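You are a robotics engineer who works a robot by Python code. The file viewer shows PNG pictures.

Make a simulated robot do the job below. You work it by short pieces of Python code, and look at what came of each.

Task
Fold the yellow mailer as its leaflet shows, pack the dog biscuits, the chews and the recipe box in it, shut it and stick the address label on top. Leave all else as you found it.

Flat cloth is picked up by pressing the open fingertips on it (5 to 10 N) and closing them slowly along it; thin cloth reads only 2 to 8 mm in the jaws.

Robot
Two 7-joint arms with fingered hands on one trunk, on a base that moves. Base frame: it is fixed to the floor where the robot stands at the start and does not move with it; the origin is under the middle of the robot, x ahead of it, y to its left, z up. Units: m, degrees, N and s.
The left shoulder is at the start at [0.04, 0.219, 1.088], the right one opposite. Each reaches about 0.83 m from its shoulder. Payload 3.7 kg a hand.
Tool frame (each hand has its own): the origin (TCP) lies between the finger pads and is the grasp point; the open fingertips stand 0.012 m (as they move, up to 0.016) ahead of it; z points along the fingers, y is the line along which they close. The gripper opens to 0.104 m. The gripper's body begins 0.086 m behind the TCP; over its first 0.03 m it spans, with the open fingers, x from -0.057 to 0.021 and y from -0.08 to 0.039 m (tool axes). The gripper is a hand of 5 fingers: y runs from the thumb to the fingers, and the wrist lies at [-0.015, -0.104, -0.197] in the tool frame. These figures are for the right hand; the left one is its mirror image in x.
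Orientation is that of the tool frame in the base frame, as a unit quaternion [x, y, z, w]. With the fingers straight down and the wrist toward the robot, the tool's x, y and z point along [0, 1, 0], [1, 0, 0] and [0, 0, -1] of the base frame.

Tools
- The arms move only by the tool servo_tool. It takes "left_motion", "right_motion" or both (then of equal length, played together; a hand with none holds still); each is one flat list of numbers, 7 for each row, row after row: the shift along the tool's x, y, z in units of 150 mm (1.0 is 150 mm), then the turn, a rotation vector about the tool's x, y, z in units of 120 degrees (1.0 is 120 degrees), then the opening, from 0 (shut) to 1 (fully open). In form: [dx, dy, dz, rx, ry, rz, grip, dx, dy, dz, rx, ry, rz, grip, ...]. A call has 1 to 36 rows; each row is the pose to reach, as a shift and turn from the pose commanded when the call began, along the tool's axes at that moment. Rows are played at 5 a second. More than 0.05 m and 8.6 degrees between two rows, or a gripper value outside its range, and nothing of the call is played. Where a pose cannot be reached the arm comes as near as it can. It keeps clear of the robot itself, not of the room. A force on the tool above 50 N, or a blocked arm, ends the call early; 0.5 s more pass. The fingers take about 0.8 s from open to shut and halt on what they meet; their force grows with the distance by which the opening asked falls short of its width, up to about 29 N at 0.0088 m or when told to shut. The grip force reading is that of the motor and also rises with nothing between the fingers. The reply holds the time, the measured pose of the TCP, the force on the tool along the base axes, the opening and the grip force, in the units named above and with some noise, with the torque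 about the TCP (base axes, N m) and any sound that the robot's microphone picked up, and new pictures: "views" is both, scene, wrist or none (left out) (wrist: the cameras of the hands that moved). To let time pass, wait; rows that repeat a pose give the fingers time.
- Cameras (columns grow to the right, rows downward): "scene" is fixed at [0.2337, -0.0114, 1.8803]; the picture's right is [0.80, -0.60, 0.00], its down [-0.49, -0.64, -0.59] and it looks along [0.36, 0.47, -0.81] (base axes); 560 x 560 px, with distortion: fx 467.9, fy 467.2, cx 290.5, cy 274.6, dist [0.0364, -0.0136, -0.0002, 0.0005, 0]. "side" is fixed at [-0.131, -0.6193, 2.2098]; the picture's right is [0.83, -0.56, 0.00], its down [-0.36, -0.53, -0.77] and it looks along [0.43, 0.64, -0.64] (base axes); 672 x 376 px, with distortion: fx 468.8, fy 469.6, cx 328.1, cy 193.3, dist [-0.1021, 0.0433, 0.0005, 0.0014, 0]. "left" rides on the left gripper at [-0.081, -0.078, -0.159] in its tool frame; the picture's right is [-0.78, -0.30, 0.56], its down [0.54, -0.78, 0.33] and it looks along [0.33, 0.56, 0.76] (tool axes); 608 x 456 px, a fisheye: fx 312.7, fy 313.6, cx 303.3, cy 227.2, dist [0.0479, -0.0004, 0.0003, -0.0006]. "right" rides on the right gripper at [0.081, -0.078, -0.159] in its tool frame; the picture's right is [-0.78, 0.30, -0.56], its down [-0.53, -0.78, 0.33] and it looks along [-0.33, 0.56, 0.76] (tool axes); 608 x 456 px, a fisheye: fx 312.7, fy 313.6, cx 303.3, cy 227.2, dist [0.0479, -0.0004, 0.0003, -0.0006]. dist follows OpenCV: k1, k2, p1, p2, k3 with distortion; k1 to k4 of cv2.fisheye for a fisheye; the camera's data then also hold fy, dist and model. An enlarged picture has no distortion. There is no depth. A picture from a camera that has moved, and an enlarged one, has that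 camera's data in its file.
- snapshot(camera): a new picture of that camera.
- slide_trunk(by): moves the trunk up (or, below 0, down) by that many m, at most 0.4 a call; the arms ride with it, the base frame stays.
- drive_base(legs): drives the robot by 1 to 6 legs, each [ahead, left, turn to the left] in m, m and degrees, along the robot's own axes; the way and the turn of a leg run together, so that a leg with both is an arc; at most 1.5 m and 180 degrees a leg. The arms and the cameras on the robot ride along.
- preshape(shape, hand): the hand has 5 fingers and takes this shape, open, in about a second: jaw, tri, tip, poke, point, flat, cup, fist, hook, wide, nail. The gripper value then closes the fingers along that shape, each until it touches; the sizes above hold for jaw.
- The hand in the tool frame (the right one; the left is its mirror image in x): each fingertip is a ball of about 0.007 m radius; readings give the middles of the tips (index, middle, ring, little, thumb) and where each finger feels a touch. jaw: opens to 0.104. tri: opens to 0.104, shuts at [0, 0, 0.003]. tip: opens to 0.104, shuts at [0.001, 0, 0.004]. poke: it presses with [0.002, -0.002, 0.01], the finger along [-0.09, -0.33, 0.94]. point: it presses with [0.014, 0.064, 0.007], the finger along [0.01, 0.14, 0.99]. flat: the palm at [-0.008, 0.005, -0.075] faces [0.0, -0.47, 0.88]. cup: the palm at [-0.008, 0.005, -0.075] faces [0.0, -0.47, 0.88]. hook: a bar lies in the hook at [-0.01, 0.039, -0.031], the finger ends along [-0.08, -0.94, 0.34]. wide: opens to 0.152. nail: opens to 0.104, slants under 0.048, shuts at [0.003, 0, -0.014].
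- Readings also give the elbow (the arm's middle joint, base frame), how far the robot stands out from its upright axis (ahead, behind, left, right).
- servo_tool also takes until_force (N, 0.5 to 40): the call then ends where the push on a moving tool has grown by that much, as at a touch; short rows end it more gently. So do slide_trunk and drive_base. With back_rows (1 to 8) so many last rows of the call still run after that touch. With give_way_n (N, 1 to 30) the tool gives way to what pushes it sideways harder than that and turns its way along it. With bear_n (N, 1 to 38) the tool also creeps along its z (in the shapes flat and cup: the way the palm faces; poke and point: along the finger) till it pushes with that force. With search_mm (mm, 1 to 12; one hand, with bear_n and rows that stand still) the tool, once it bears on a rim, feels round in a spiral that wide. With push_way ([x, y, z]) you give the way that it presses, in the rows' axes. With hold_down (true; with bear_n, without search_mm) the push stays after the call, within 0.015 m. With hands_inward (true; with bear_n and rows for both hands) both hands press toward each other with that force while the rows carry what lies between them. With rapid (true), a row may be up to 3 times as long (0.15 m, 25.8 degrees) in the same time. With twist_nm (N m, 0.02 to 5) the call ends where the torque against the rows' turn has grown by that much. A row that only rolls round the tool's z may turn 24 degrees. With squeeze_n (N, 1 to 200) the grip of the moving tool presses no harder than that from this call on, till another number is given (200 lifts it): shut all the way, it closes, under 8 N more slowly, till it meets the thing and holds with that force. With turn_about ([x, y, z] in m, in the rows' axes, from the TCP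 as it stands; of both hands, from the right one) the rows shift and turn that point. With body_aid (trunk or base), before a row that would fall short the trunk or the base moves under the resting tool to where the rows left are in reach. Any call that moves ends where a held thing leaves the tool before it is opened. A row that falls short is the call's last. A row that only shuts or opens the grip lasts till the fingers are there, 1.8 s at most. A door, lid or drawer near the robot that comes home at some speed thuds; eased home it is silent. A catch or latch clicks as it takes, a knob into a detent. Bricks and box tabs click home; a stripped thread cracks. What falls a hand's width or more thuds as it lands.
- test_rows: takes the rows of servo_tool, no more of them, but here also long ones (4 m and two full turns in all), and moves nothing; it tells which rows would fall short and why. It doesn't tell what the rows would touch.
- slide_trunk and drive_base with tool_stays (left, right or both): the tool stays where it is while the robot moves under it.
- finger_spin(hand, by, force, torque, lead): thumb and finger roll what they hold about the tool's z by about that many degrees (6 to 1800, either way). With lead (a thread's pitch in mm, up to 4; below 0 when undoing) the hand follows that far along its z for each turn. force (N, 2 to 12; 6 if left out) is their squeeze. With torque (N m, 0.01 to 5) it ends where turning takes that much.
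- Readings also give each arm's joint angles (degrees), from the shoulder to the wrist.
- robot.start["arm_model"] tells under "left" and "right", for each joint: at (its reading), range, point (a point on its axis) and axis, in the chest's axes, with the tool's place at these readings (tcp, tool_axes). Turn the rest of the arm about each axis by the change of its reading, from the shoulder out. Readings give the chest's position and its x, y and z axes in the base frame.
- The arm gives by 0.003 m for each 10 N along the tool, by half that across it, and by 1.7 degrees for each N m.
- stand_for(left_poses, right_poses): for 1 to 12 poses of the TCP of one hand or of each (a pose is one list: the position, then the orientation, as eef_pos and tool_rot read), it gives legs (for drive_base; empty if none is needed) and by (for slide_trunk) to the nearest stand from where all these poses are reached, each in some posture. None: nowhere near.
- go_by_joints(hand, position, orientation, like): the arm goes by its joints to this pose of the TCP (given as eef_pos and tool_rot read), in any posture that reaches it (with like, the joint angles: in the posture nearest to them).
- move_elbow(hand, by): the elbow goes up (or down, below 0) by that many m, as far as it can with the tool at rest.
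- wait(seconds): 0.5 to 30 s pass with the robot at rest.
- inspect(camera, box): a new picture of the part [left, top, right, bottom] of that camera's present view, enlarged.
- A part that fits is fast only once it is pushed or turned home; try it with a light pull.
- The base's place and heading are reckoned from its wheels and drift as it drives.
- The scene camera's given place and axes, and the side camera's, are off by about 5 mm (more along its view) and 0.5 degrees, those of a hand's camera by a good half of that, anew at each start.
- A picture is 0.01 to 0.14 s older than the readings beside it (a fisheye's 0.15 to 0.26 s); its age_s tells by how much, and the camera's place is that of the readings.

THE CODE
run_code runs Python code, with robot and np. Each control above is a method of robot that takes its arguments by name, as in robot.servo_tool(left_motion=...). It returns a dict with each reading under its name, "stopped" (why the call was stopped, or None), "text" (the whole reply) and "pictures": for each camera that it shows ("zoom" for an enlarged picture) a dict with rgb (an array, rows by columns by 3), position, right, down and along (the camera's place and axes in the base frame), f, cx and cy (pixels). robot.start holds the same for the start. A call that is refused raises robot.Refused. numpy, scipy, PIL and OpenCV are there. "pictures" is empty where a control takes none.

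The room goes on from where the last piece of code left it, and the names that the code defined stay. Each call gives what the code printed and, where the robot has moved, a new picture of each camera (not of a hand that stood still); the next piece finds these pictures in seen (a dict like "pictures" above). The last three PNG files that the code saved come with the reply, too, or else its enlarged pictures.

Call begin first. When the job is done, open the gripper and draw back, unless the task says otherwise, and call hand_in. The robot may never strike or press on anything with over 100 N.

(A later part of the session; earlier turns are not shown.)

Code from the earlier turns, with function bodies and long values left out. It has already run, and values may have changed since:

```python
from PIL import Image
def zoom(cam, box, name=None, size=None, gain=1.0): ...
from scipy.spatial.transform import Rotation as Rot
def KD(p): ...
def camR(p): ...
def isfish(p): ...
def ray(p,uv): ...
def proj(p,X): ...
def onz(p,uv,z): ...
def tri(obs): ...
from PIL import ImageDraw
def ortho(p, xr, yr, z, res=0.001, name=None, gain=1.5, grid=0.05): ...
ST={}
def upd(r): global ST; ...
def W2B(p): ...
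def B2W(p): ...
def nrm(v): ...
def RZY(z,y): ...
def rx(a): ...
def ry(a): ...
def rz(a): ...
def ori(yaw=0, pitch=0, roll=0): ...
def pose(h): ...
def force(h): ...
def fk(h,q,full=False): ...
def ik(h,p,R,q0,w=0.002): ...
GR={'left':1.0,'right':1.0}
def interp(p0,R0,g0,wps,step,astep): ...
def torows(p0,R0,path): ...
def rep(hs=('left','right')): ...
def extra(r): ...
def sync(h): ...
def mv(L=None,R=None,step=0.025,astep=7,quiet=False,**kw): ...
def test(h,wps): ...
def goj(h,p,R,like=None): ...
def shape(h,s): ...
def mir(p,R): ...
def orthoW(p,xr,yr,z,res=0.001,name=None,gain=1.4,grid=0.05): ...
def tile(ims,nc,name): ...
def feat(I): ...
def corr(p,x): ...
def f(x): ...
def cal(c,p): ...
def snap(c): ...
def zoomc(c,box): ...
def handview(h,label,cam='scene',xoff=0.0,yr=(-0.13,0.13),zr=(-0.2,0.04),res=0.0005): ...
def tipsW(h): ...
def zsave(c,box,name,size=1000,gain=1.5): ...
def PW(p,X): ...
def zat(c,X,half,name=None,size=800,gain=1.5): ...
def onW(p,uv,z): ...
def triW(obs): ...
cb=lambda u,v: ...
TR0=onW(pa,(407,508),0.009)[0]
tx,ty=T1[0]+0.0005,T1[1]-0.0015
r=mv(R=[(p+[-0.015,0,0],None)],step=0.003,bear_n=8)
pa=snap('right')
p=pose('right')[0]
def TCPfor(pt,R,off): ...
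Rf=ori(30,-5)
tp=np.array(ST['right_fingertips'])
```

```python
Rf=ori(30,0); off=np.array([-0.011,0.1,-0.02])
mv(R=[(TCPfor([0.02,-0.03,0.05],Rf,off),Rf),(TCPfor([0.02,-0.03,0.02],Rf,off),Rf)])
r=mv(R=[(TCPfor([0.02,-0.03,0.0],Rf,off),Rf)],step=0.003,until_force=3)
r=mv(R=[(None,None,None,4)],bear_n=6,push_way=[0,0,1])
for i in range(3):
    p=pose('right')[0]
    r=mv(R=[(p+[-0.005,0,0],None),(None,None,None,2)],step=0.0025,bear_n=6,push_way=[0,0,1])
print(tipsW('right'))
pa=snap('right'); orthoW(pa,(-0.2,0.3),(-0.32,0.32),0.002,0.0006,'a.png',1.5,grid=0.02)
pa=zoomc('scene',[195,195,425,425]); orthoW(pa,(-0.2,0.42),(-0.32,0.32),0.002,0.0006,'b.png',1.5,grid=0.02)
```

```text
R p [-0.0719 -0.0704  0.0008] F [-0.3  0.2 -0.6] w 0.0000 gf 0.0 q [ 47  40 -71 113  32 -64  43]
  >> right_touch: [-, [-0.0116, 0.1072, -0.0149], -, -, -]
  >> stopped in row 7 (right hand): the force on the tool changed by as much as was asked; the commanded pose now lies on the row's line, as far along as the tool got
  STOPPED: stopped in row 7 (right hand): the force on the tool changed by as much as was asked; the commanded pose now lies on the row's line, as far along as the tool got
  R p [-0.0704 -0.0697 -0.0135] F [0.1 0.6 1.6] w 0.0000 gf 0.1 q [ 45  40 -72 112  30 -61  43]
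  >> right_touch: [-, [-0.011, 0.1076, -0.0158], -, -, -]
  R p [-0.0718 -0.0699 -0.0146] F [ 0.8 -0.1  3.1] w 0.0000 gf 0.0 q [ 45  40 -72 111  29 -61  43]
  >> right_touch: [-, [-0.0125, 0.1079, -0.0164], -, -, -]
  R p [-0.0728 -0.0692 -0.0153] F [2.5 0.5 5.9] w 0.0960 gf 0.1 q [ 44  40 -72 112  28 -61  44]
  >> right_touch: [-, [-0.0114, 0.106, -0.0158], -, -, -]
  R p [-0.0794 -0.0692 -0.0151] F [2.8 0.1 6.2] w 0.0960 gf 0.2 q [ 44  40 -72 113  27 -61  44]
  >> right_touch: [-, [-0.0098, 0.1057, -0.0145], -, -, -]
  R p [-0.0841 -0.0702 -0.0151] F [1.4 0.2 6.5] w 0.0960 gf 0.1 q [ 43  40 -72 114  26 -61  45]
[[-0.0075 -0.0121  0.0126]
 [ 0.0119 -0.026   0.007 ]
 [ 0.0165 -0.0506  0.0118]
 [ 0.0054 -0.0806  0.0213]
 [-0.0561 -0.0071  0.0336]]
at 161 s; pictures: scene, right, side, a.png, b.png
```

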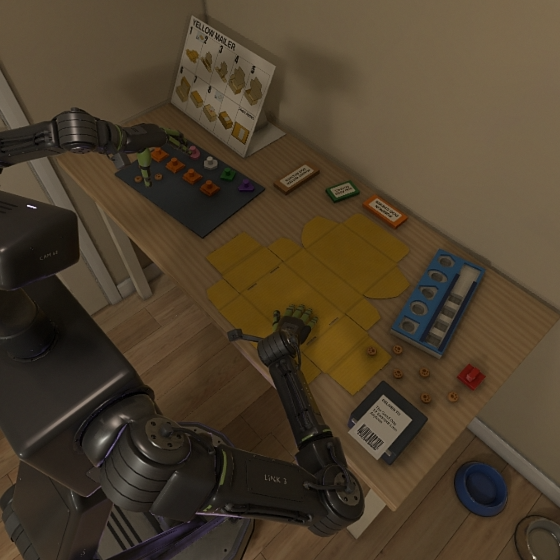

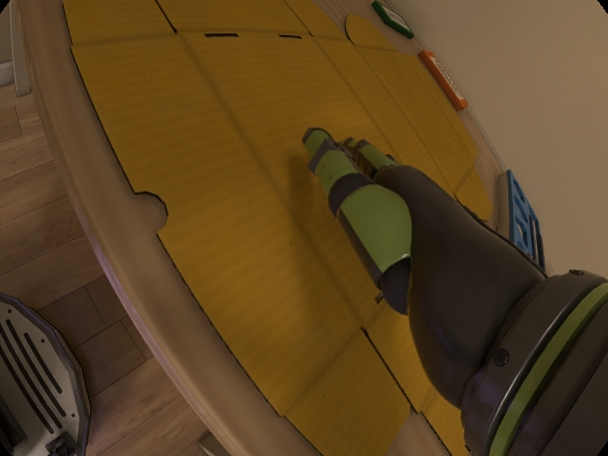

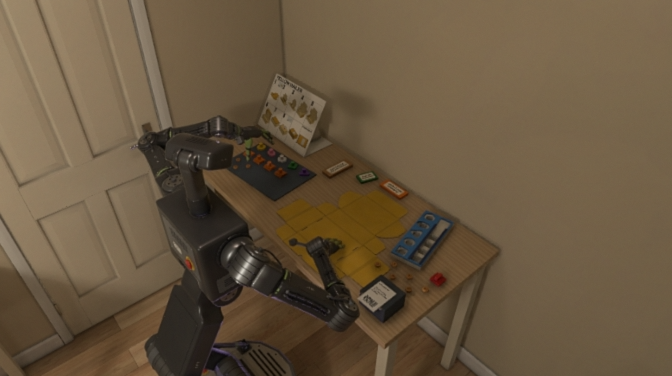

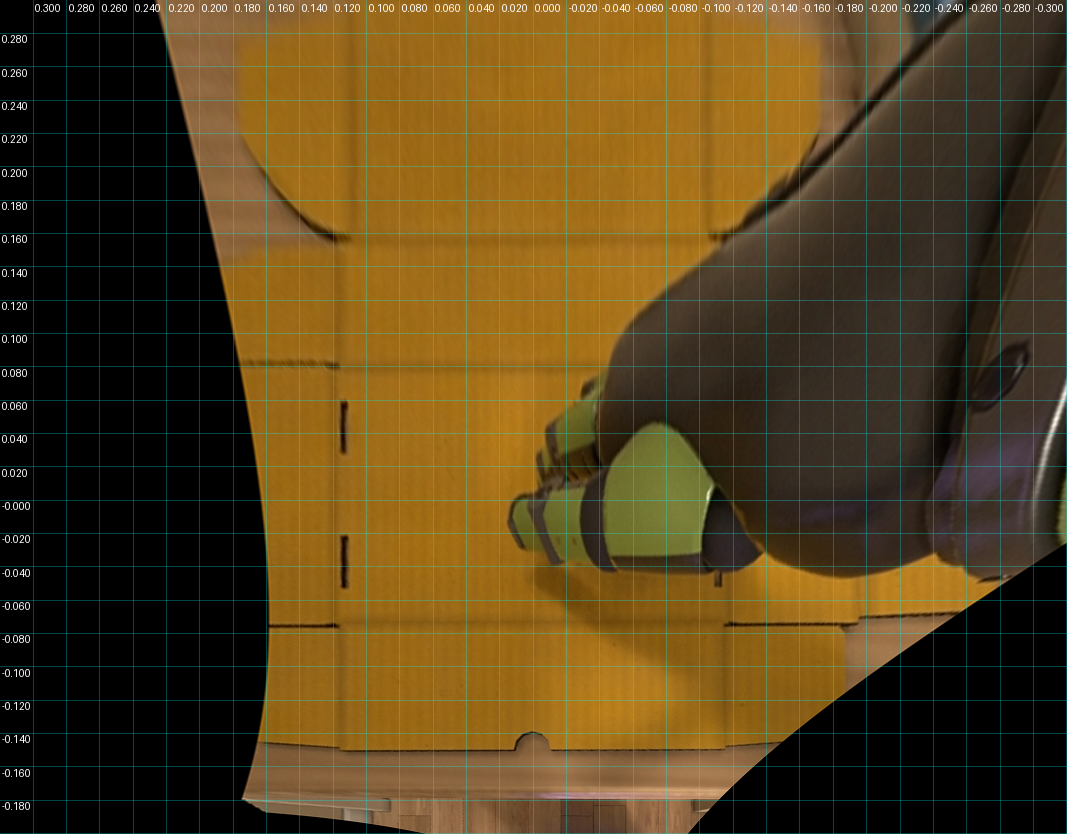

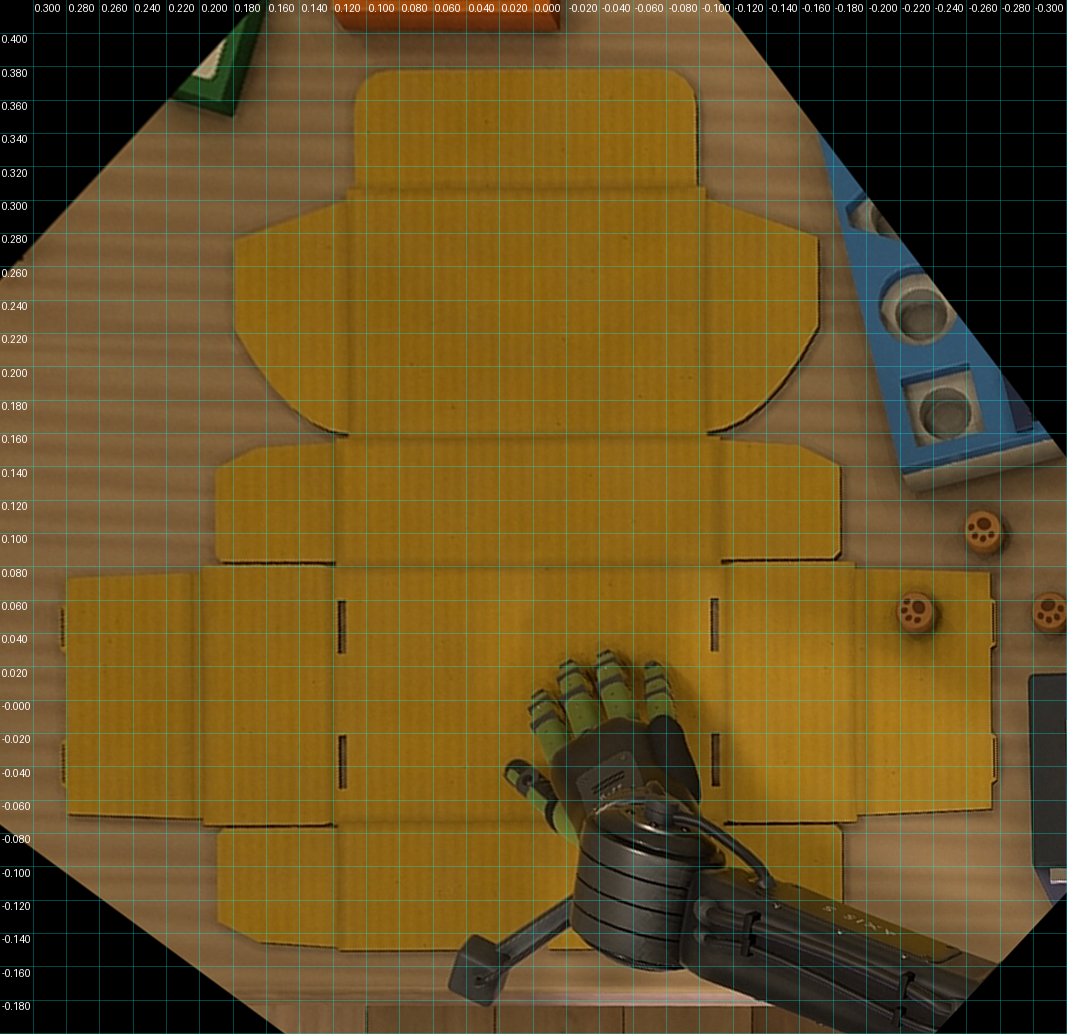

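```python
p=pose('right')[0]
r=mv(R=[(p+[-0.068,0.004,0],None),(None,None,None,2)],step=0.004,bear_n=7,push_way=[0,0,1])
pa=zoomc('scene',[175,195,425,445]); orthoW(pa,(-0.26,0.38),(-0.32,0.32),0.002,0.0006,'b.png',1.5,grid=0.02)
```

```text
>> right_touch: [-, [-0.0105, 0.1058, -0.0154], -, -, -]
  R p [-0.1521 -0.0651 -0.0166] F [2.1 0.1 7. ] w 0.0960 gf 0.1 q [ 36  43 -73 126  17 -68  51]
at 166 s; pictures: scene, right, side, b.png
```

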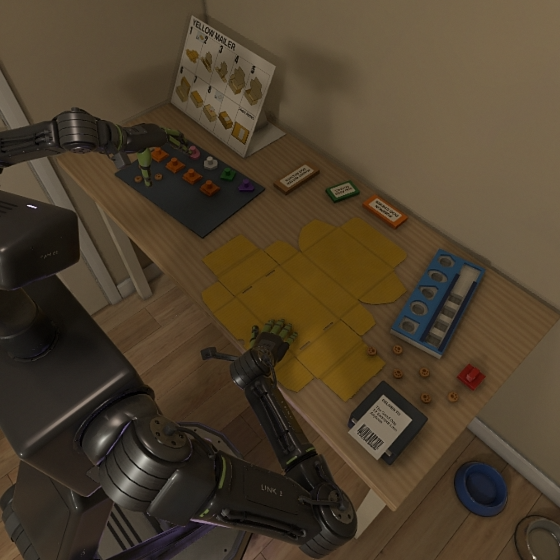

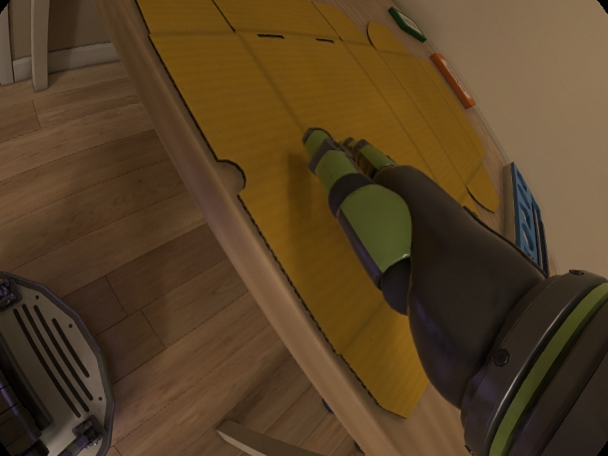

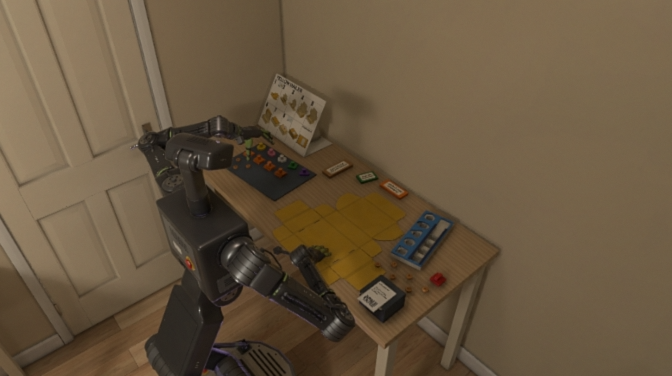

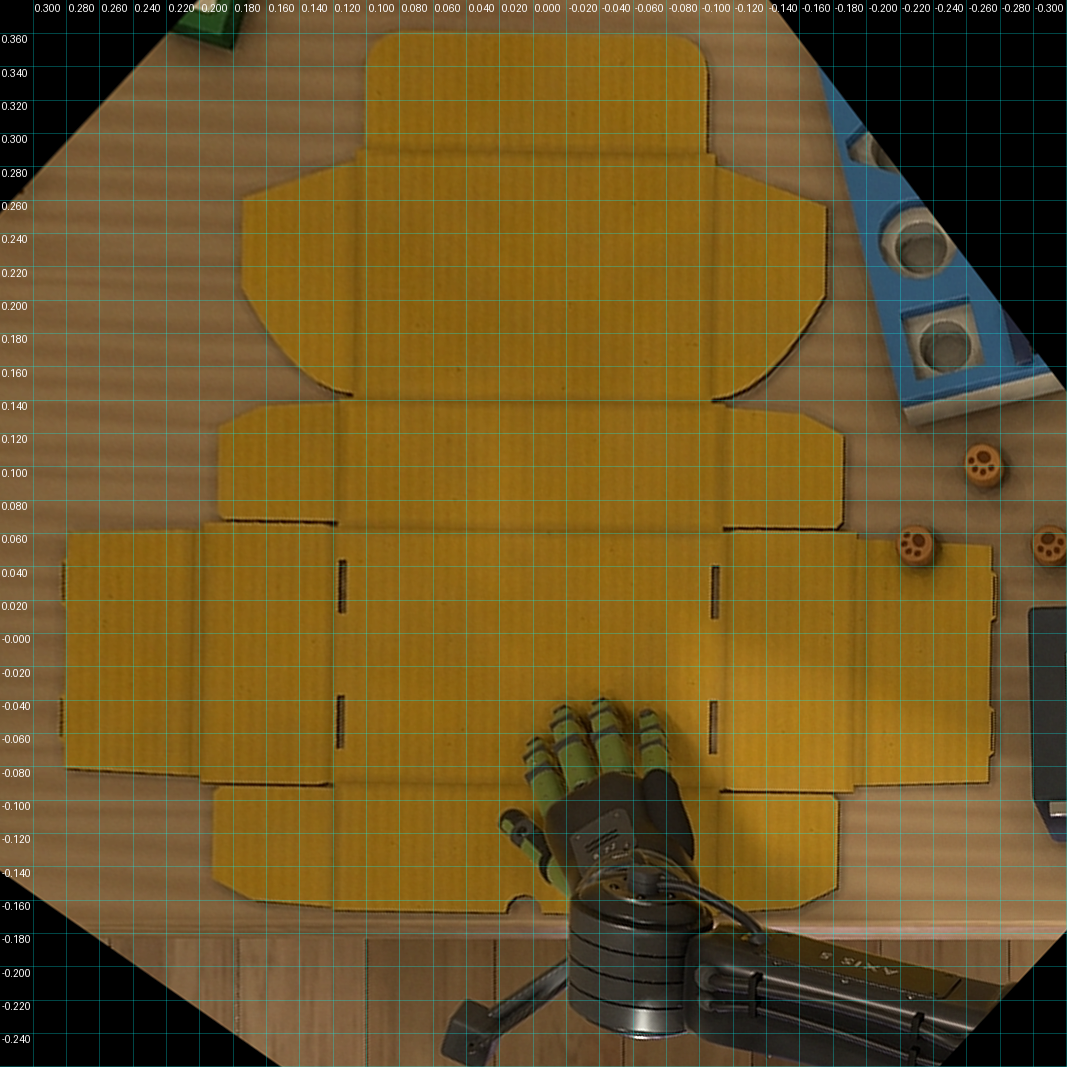

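```python
def drag(h,start,d,N=16,yaw=30):
    Rf=ori(yaw,0); off=np.array([-0.011 if h=='right' else 0.011,0.1,-0.02]); K=h[0].upper()
    p=pose(h)[0]
    mv(**{K:[(p+[0,0,0.02],None),(TCPfor([*start,0.03],Rf,off),Rf),(TCPfor([*start,0.012],Rf,off),Rf)]},quiet=True)
    mv(**{K:[(TCPfor([*start,0.0],Rf,off),Rf)]},step=0.003,until_force=3,quiet=True)
    mv(**{K:[(None,None,None,4)]},bear_n=N,push_way=[0,0,1],quiet=True)
    p=pose(h)[0]
    mv(**{K:[(p+[*d,0],None)]},step=0.004,bear_n=N,push_way=[0,0,1])
drag('right',(0.07,0.0),(-0.1,0),16)
pa=zoomc('scene',[175,195,425,445]); orthoW(pa,(-0.26,0.38),(-0.32,0.32),0.002,0.0006,'b.png',1.5,grid=0.02)
```

```text
>> right_touch: [-, [-0.01, 0.1081, -0.0165], -, -, -]
  >> right_touch: [-, [-0.0121, 0.1081, -0.0176], -, -, -]
  >> stopped in row 3 (right hand): the force on the tool changed by as much as was asked; the commanded pose now lies on the row's line, as far along as the tool got
  STOPPED: stopped in row 3 (right hand): the force on the tool changed by as much as was asked; the commanded pose now lies on the row's line, as far along as the tool got
  >> right_touch: [[0.0121, 0.0956, -0.0189], [-0.0109, 0.1078, -0.0198], [-0.0332, 0.0982, -0.0191], -, -]
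  >> right_touch: [-, [-0.0106, 0.1045, -0.0144], -, -, -]
  R p [-0.1174 -0.0384 -0.016 ] F [ 6.1  0.  16.2] w 0.0003 gf 0.1 q [ 38  36 -71 119  19 -68  48]
at 176 s; pictures: scene, right, side, b.png
```

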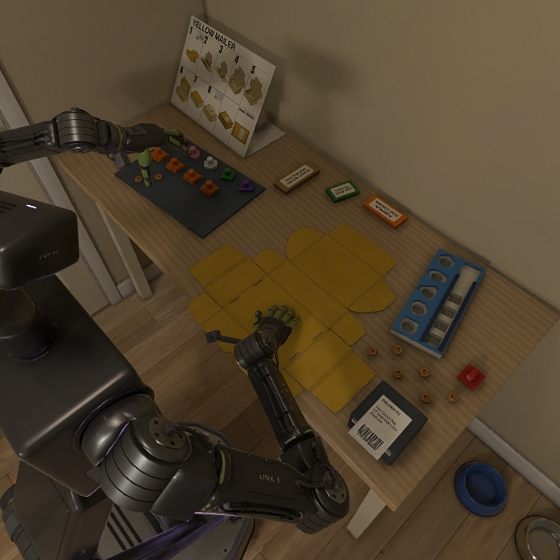

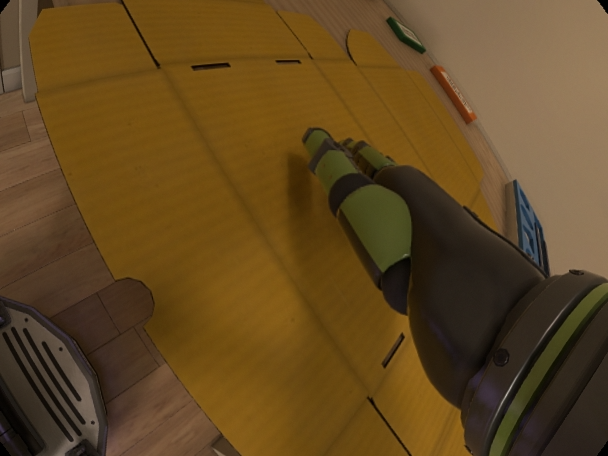

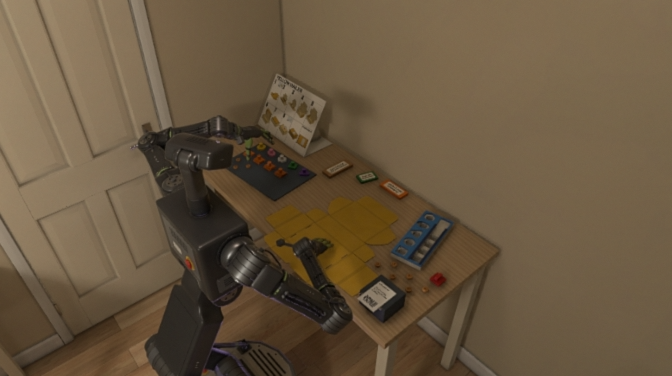

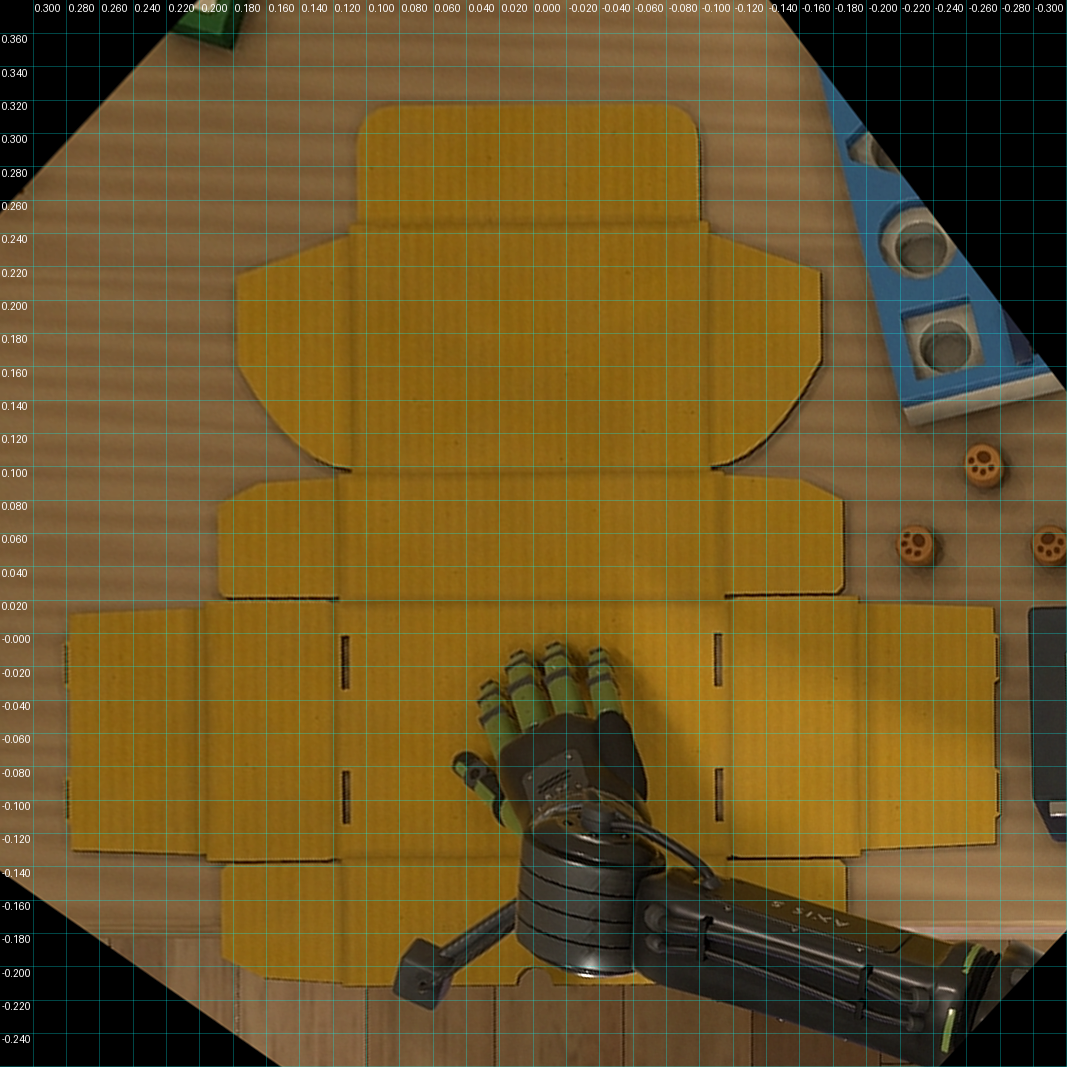

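```python
p=pose('right')[0]
mv(R=[(p+[0,0,0.04],None),([-0.15,-0.3,0.16],ori(30,15))])
# ---- mailer model: name:(parent, hinge point, axis (positive = valley fold), polygon)
PAN={}
PAN['base']=(None,None,None,[(-.077,-.1175),(.077,-.1175),(.077,.1175),(-.077,.1175)])
PAN['F']=('base',(-.077,0),(0,1,0),[(-.077,-.1155),(-.077,.1155),(-.153,.1155),(-.153,.011),(-.143,.006),(-.143,-.006),(-.153,-.011),(-.153,-.1155)])
PAN['B']=('base',(.077,0),(0,-1,0),[(.077,-.1155),(.077,.1155),(.154,.1155),(.154,-.1155)])
PAN['Lid']=('B',(.154,0),(0,-1,0),[(.154,-.107),(.154,.107),(.304,.107),(.304,-.107)])
PAN['T']=('Lid',(.304,0),(0,-1,0),[(.304,-.103),(.304,.103),(.355,.103),(.369,.097),(.375,.083),(.375,-.083),(.369,-.097),(.355,-.103)])
for s_,n_ in ((1,'L'),(-1,'R')):
    ear=[(.079,.1155),(.079,.1835),(.083,.1875),(.135,.1875),(.148,.163),(.151,.1155)]
    PAN['EF'+n_]=('F',(0,s_*.1155),(s_,0,0),[(-a,s_*b) for a,b in ear])
    PAN['EB'+n_]=('B',(0,s_*.1155),(s_,0,0),[(a,s_*b) for a,b in ear])
    PAN['D'+n_]=('Lid',(0,s_*.107),(s_,0,0),[(a,s_*b) for a,b in [(.156,.107),(.158,.12),(.17,.138),(.195,.16),(.221,.174),(.274,.174),(.297,.107)]])
    PAN['O'+n_]=('base',(0,s_*.1175),(s_,0,0),[(a,s_*b) for a,b in [(-.078,.1175),(.078,.1175),(.078,.196),(-.078,.196)]])
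    PAN['S'+n_]=('O'+n_,(0,s_*.196),(s_,0,0),[(a,s_*b) for a,b in [(-.0745,.196),(.0745,.196),(.0745,.202),(-.0745,.202)]])
    PAN['I'+n_]=('S'+n_,(0,s_*.202),(s_,0,0),[(a,s_*b) for a,b in [(-.074,.202),(.074,.202),(.0705,.2765),(-.0705,.2765)]])
BX={k:0.0 for k in PAN if k!='base'}; BX.update(x=-0.058,y=0.001,yaw=0.3)
def frames(b):
    T={'base':(rz(b['yaw']),np.array([b['x'],b['y'],0.002]))}
    for k,(par,hp,ax,_) in PAN.items():
        if par is None: continue
        R,t=T[par]; Ri=Rot.from_rotvec(np.array(ax,float)*np.radians(b[k])).as_matrix(); h=np.array([*hp,0.])
        T[k]=(R@Ri,t+R@(h-Ri@h))
    return T
def pp(k,xy,b=None,n=0.0):
    R,t=frames(b or BX)[k]; return R@np.array([xy[0],xy[1],n])+t
def polys(b):
    T=frames(b); return {k:np.c_[np.array(PAN[k][3]),np.zeros(len(PAN[k][3]))]@T[k][0].T+T[k][1] for k in PAN}
def overlay(p,b=None,name=None,col=(0,255,255,150)):
    I=Image.fromarray(p['rgb']); d=ImageDraw.Draw(I,'RGBA')
    for k,P in polys(b or BX).items():
        P=np.vstack([P,P[:1]]); Q=np.vstack([P[i]+(P[i+1]-P[i])*np.linspace(0,1,6)[:,None] for i in range(len(P)-1)])
        c=(W2B(Q)-p['position'])@np.array(p['along'])
        if c.min()<0.01 and not isfish(p): continue
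        d.line([tuple(u) for u in PW(p,Q)],fill=col,width=1)
    if name: I.save(name)
    return I
# ---- hand model (right hand, mm)
def chain(pts,rs):
    out=[]
    for i in range(len(pts)-1):
        a,b=np.array(pts[i],float),np.array(pts[i+1],float); n=max(2,int(np.linalg.norm(b-a)/7)+1)
        for s in np.linspace(0,1,n): out.append([*(a+(b-a)*s),rs[i]+(rs[i+1]-rs[i])*s])
    return out
MCP=[(10,32,-80),(-9,32,-82),(-27,29,-82),(-45,22,-86)]; CMC=(6,-27,-90)
CURL=[None,[(-10,33,-31),(-9,3,-31),(-9,-4,-47)],[(-27,26,-35),(-26,-1,-38),(-25,-7,-55)],[(-42,18,-42),(-39,-4,-45),(-37,-9,-61)]]
HJ={('jaw',1):[[(7,45,-37),(6,53,-12),(6,57,3)],[(-10,63,-41),(-11,65,-12),(-11,59,4)],[(-28,58,-42),(-28,63,-15),(-28,59,0)],[(-44,42,-50),(-43,51,-32),(-43,56,-19)],[(2,-42,-52),(1,-55,-20),(0,-59,2)]],
('jaw',0.4):[[(7,41,-36),(6,36,-11),(6,28,4)],[(-10,52,-35),(-10,42,-8),(-10,27,4)],[(-28,46,-37),(-27,40,-12),(-27,28,-1)],[(-44,30,-45),(-43,32,-26),(-43,31,-12)],[(2,-41,-53),(1,-38,-18),(0,-29,3)]],
('jaw',0):[[(8,17,-36),(7,10,-12),(6,6,4)],[(-10,32,-30),(-10,18,-6),(-10,5,3)],[(-28,26,-33),(-27,15,-10),(-27,6,1)],[(-44,15,-44),(-43,10,-25),(-42,7,-12)],[(2,-27,-52),(1,-14,-19),(0,-7,2)]],
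('poke',1):[[(8,17,-35),(5,7,-11),(2.5,0.5,4)],*CURL[1:],[(10,-40,-52),(10,-16,-26),(6,-2,-41)]],
('point',1):[[(12,56,-44),(13,63,-19),(14,65,0)],*CURL[1:],[(20,-8,-55),(19,14,-35),(18,33,-27)]],
('nail',0.45):[[(4,57,-43),(2,47,-20),(1,30.5,-14)],*CURL[1:],[(2,-51,-55),(1,-53,-22),(0,-31,-14)]],
('nail',0):[[(6,38,-35),(5,21,-16),(4,3,-14)],*CURL[1:],[(2,-43,-54),(2,-28,-22),(2,-7,-15)]],
('flat',1):[[(11,70,-56),(11,86,-36),(12,95,-21)],[(-10,76,-56),(-11,95,-35),(-11,105,-19)],[(-30,70,-58),(-32,88,-38),(-33,98,-24)],[(-50,52,-62),(-53,65,-46),(-55,73,-33)],[(32,5,-72),(38,36,-58),(41,57,-47)]],
('wide',1):[[(7,66,-52),(6,76,-29),(6,84,-13)],[(-10,74,-55),(-10,84,-28),(-10,84,-11)],[(-28,70,-56),(-28,80,-32),(-28,84,-15)],[(-45,52,-62),(-45,66,-46),(-46,76,-33)],[(4,-46,-55),(5,-68,-26),(6,-82,-8)]]}
def joints(s,g):
    if s=='tip':
        J=joints('jaw',g).copy(); J[1:4]=np.array(CURL[1:]); J[0,2,0]=0; return J
    ks=sorted(k[1] for k in HJ if k[0]==s)
    if len(ks)==1: return np.array(HJ[s,ks[0]],float)
    g=np.clip(g,ks[0],ks[-1]); i=min(max(np.searchsorted(ks,g)-1,0),len(ks)-2); a=(g-ks[i])/(ks[i+1]-ks[i])
    return (1-a)*np.array(HJ[s,ks[i]],float)+a*np.array(HJ[s,ks[i+1]],float)
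def spheres(h,s,g=1):
    J=joints(s,g); out=[];lab=[]
    def add(l,c): out.extend(c); lab.extend([l]*len(c))
    for i,n in enumerate(['idx','mid','ring','lit']):
        add(n,chain([MCP[i],J[i,0],J[i,1]],[10,9,8])); add(n+'T',chain([J[i,1],J[i,2]],[7.5,7]))
        add('palm',chain([MCP[i],(MCP[i][0]*0.6-6,-40,-118)],[11,20]))
    add('thb',chain([CMC,J[4,0],J[4,1]],[15,12,9])); add('thbT',chain([J[4,1],J[4,2]],[8,7.5]))
    add('wrist',chain([(-15,-58,-138),(-15,-85,-172),(-15,-104,-197)],[33,35,50]))
    add('cam',chain([(86,-86,-170),(20,-85,-175)],[22,10]))
    A=np.array(out)/1000
    if h=='left': A[:,0]*=-1
    return A,np.array(lab)
def tipoff(h,s,g=1,i=0):
    o=joints(s,g)[i,2]/1000
    return o*[-1,1,1] if h=='left' else o
def dpoly(P,k,T):
    R,t=T[k]; L=(P-t)@R; poly=np.array(PAN[k][3]); a=poly; b=np.roll(poly,-1,0); e=b-a
    w=L[:,None,:2]-a; s=np.clip((w*e).sum(-1)/(e*e).sum(-1),0,1); d=np.linalg.norm(w-s[...,None]*e,axis=-1).min(1)
    x,y=L[:,0:1],L[:,1:2]; ins=(((a[:,1]>y)!=(b[:,1]>y))&(x<(e[:,0]*(y-a[:,1])/(e[:,1]+1e-12)+a[:,0]))).sum(1)%2==1
    return np.hypot(np.where(ins,0,d),L[:,2])
OBS={'table':([-0.181,-0.49,-0.11],[0.48,1.0,0.0]),'disp':([-0.135,-0.445,0],[0.012,-0.295,0.075]),'puz':([0.125,-0.36,0],[0.47,-0.16,0.04]),'treat':([0.034,-0.44,0],[0.11,-0.222,0.016]),'mat':([-0.07,0.34,0],[0.24,0.78,0.006]),'pieces':([0.0,0.39,0],[0.22,0.78,0.045]),'wall':([0.49,-1,-1],[1,2,2])}
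def hw(h,s,g,p,R):
    A,lab=spheres(h,s,g); return A[:,:3]@R.T+p,A[:,3],lab
def clear(h,s,g,p,R,b=None,other=None,thr=0.006,obs=None):
    P,r,lab=hw(h,s,g,np.array(p,float),R); T=frames(b or BX); out=[]
    for k in PAN:
        d=dpoly(P,k,T)-r-0.001
        for l in set(lab[d<thr]): out.append((k,str(l),round(float(d[lab==l].min())*1000)))
    for k,(lo,hi) in (obs or OBS).items():
        d=np.linalg.norm(np.maximum(0,np.maximum(np.array(lo)-P,P-np.array(hi))),axis=1)-r
        if d.min()<thr: out.append((k,str(lab[d.argmin()]),round(float(d.min())*1000)))
    if other is not None:
        P2,r2,l2=hw(*other); d=np.linalg.norm(P[:,None]-P2,axis=-1)-r[:,None]-r2; i,j=np.unravel_index(d.argmin(),d.shape)
        if d.min()<0.03: out.append(('OTHER '+l2[j],str(lab[i]),round(float(d.min())*1000)))
    return sorted(out,key=lambda o:o[2])
SB=[175,175,425,425]
def look(box=None,size=1100,name='a.png',b=None,cam='scene',gain=1.6):
    p=zsave(cam,box or SB,None,size,gain); overlay(p,b,name); return p
pz=look()
```

```text
R p [-0.1461 -0.2979  0.1574] F [ 0.3  0.7 -0.4] w 0.0003 gf 0.0 q [ 39 103 -54 134  78 -25  12]
at 180 s; pictures: scene, right, side, a.png
```

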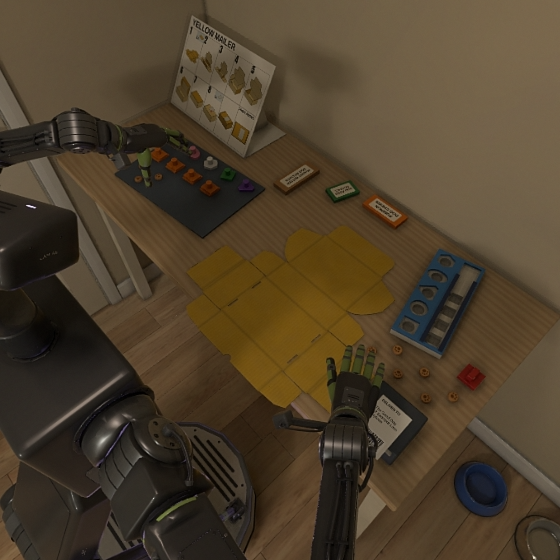

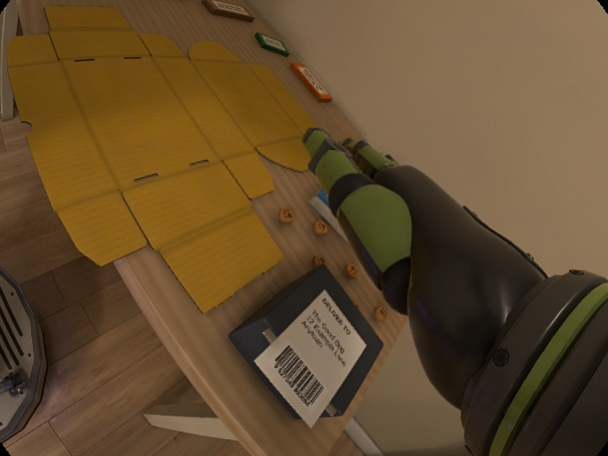

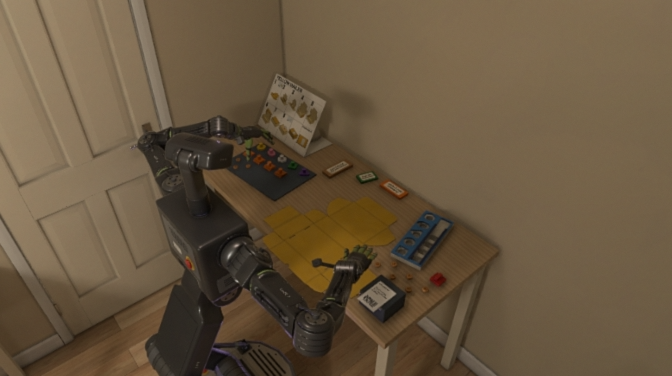

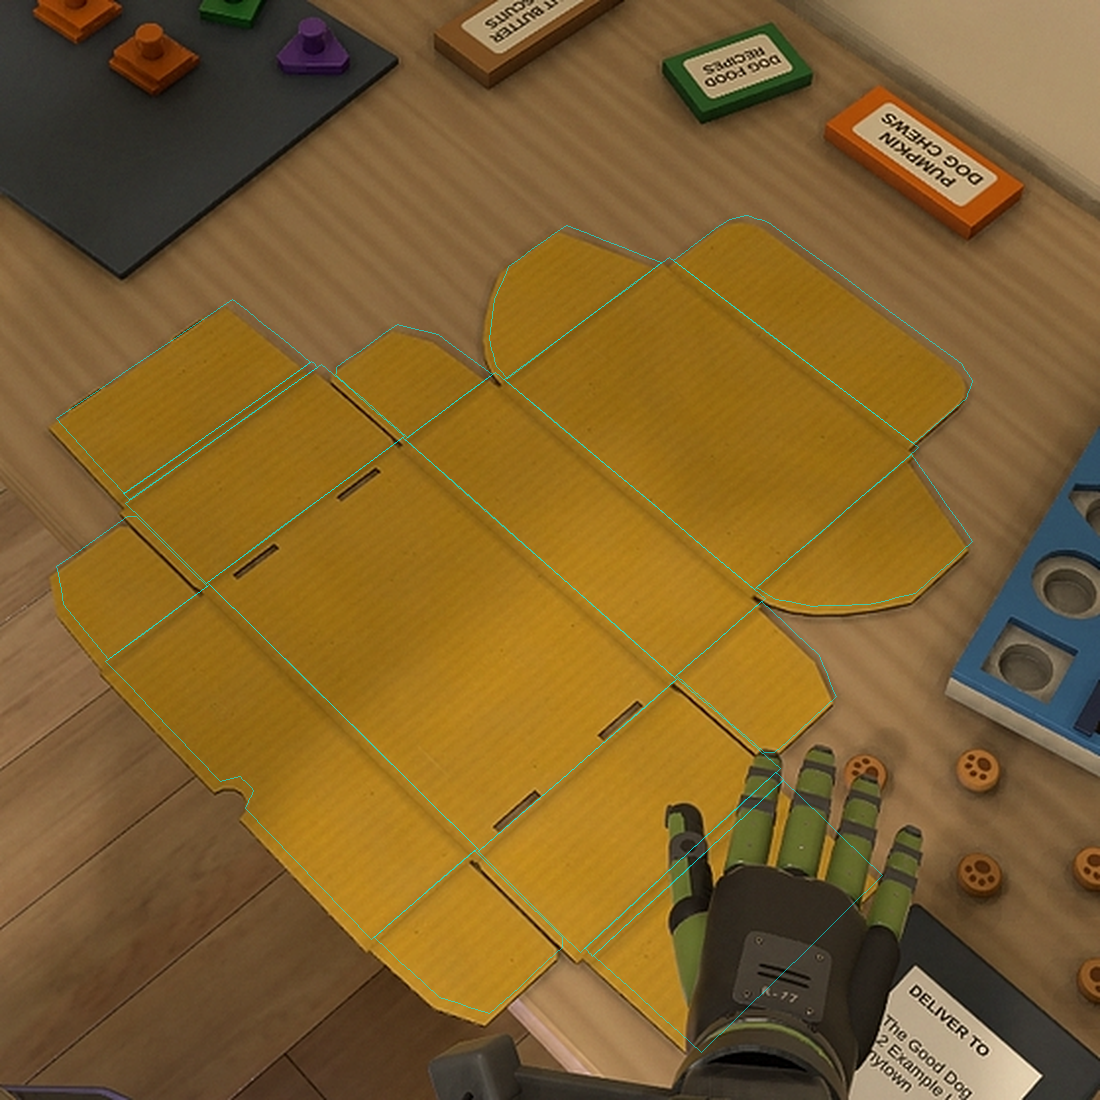

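```python
BX.update(x=-0.0615,y=0.001,yaw=0.3)
r=upd(robot.drive_base(legs=[[-0.06,0,0]])); sync('left'); sync('right'); rep(); print(ST['robot x, y, heading'])
shape('right','jaw')
HL=('left','jaw',1,np.array([-0.045,0.115,0.013]),ori(-90,0))
print(clear(*HL))
def frontpath(ths,y=-0.035,rad=0.062):
    out=[]
    for th in ths:
        b=dict(BX,F=th); R=ori(max(0,30-th*0.45),52-th*0.57)
        tip=pp('F',(-0.077-rad,y),b,n=-0.011)
        out.append((TCPfor(tip,R,tipoff('right','jaw',0.4,4)),R,b))
    return out
q=ST['right_joint angles']
for p,R,b in frontpath(range(0,141,20)):
    q,e,ea=ik('right',p,R,q); print(b['F'],p,q.round(),clear('right','jaw',0.4,p,R,b,HL), clear(*HL,b=b)[4:])
```

```text
L p [-0.1427  0.3282  0.3083] F [-0.5 -0.1 -0.6] w 0.1039 gf 0.0 q [ 95  84 -72 131  67 -71  49]
  R p [-0.2082 -0.2992  0.1582] F [-0.4 -0.3  0.1] w 0.0003 gf 0.1 q [ 39 103 -54 134  78 -24  12]
[0.0564, 0.4497, 6.8]
right jaw [[0.0059, 0.059, 0.0028], [-0.0113, 0.0601, 0.003], [-0.0279, 0.0637, -0.0019], [-0.0438, 0.0607, -0.0211], [0.0092, -0.0537, 0.004]]
[('base', 'midT', -1), ('base', 'idxT', 0), ('OL', 'thbT', 0), ('table', 'midT', 2), ('base', 'ringT', 3)]
0 [-0.1869 -0.027   0.0157] [  9.  41. -67. 115. 102.  38. -75.] [('F', 'thbT', -2), ('F', 'thb', -2)] [('base', 'ringT', 3)]
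20 [-0.1816 -0.0275  0.034 ] [  16.   38.  -71.  124.  134.   55. -102.] [('F', 'thbT', 0), ('F', 'thb', 1)] [('base', 'ringT', 3)]
40 [-0.1696 -0.0297  0.0502] [  22.   31.  -68.  128.  153.   75. -114.] [('F', 'thbT', 3), ('F', 'thb', 5)] [('base', 'ringT', 3)]
60 [-0.1522 -0.0332  0.0619] [  16.   15.  -50.  126.  161.   88. -133.] [('F', 'thbT', 3)] [('base', 'ringT', 3)]
80 [-0.1314 -0.0345  0.0674] [  13.   -4.  -31.  119.  161.   94. -155.] [('F', 'thbT', 2)] [('base', 'ringT', 3)]
100 [-0.1092 -0.0344  0.0654] [  20.  -15.  -20.  108.  161.  101. -166.] [('F', 'thbT', 2)] [('base', 'ringT', 3)]
120 [-0.0882 -0.0343  0.0559] [  29.  -20.  -12.   94.  161.  105. -169.] [('F', 'thbT', 3)] [('base', 'ringT', 3)]
140 [-0.0708 -0.0342  0.0394] [  37.  -20.   -6.   77.  161.  107. -169.] [('F', 'thbT', 2)] [('base', 'ringT', 3)]
at 182 s; pictures: scene, right, left, side
```

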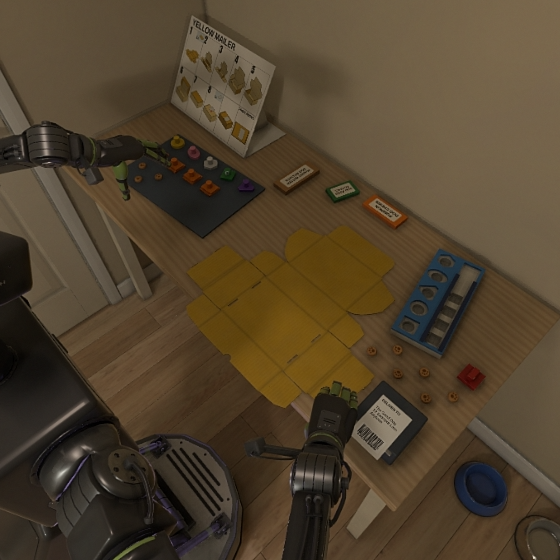

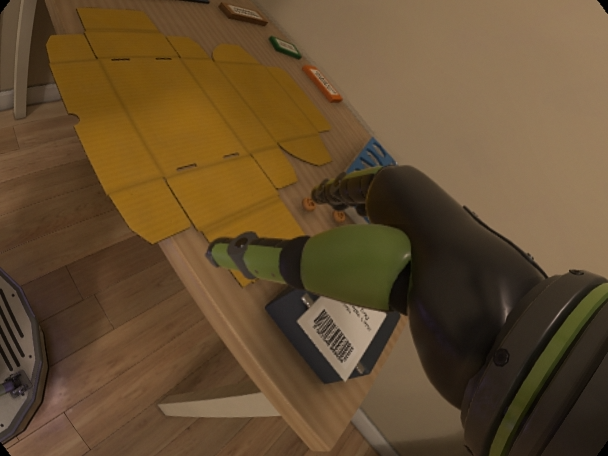

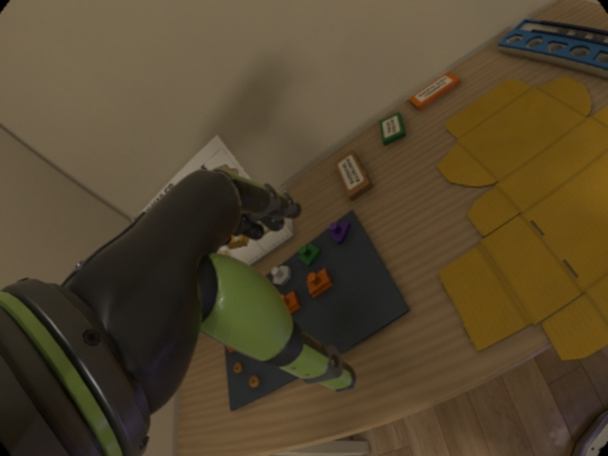

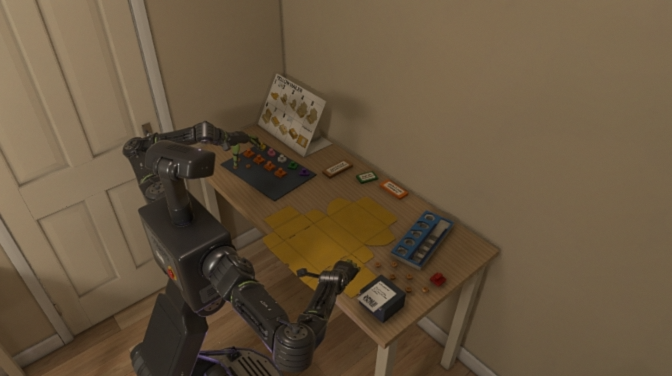

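```python
def shape(h,s,g=None):
    r=upd(robot.preshape(shape=s,hand=h)); GR[h]=1.0; SH[h]=s; r=upd(robot.wait(seconds=0.7)); extra(r)
    if g is not None: mv(**{h[0].upper():[(None,None,g,1),(None,None,g,3)]},quiet=True)
    return r
SH={'left':'jaw','right':'jaw'}
look([0,0,340,255],1100,'a.png',cam='right'); look([400,60,608,370],700,'b.png',cam='left'); look(name='c.png')
fp=frontpath(range(0,141,10))
p0,R0,_=fp[0]
r=test('right',[([-0.22,-0.12,0.14],ori(20,30)),(p0+[-0.035,0,0.06],R0),(p0+[-0.035,0,-0.006],R0)]+[(p,R) for p,R,b in fp])
r=test('left',[([-0.045,0.2,0.15],ori(-60,0)),HL[3:]])
```

```text
>> right hand would fall short: row 1, 2, 3 (row 1: joint 4 at its end (1 is at the shoulder); short by 0.121 m and 15.0 degrees; another posture of the arm reaches the last pose; with body_aid the robot looks for a place from which the rows are in reach)
  >> right fingertips at the last pose, as now bent (base frame): [[0.618, 0.477, 0.858], [0.62, 0.461, 0.857], [0.625, 0.444, 0.86], [0.634, 0.429, 0.878], [0.515, 0.462, 0.914]]
  >> every row is in reach
  >> left fingertips at the last pose, as now bent (base frame): [[0.578, 0.559, 0.859], [0.595, 0.559, 0.858], [0.612, 0.56, 0.862], [0.627, 0.565, 0.881], [0.571, 0.675, 0.86]]
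at 182 s; pictures: scene, right, side, a.png, b.png, c.png
```

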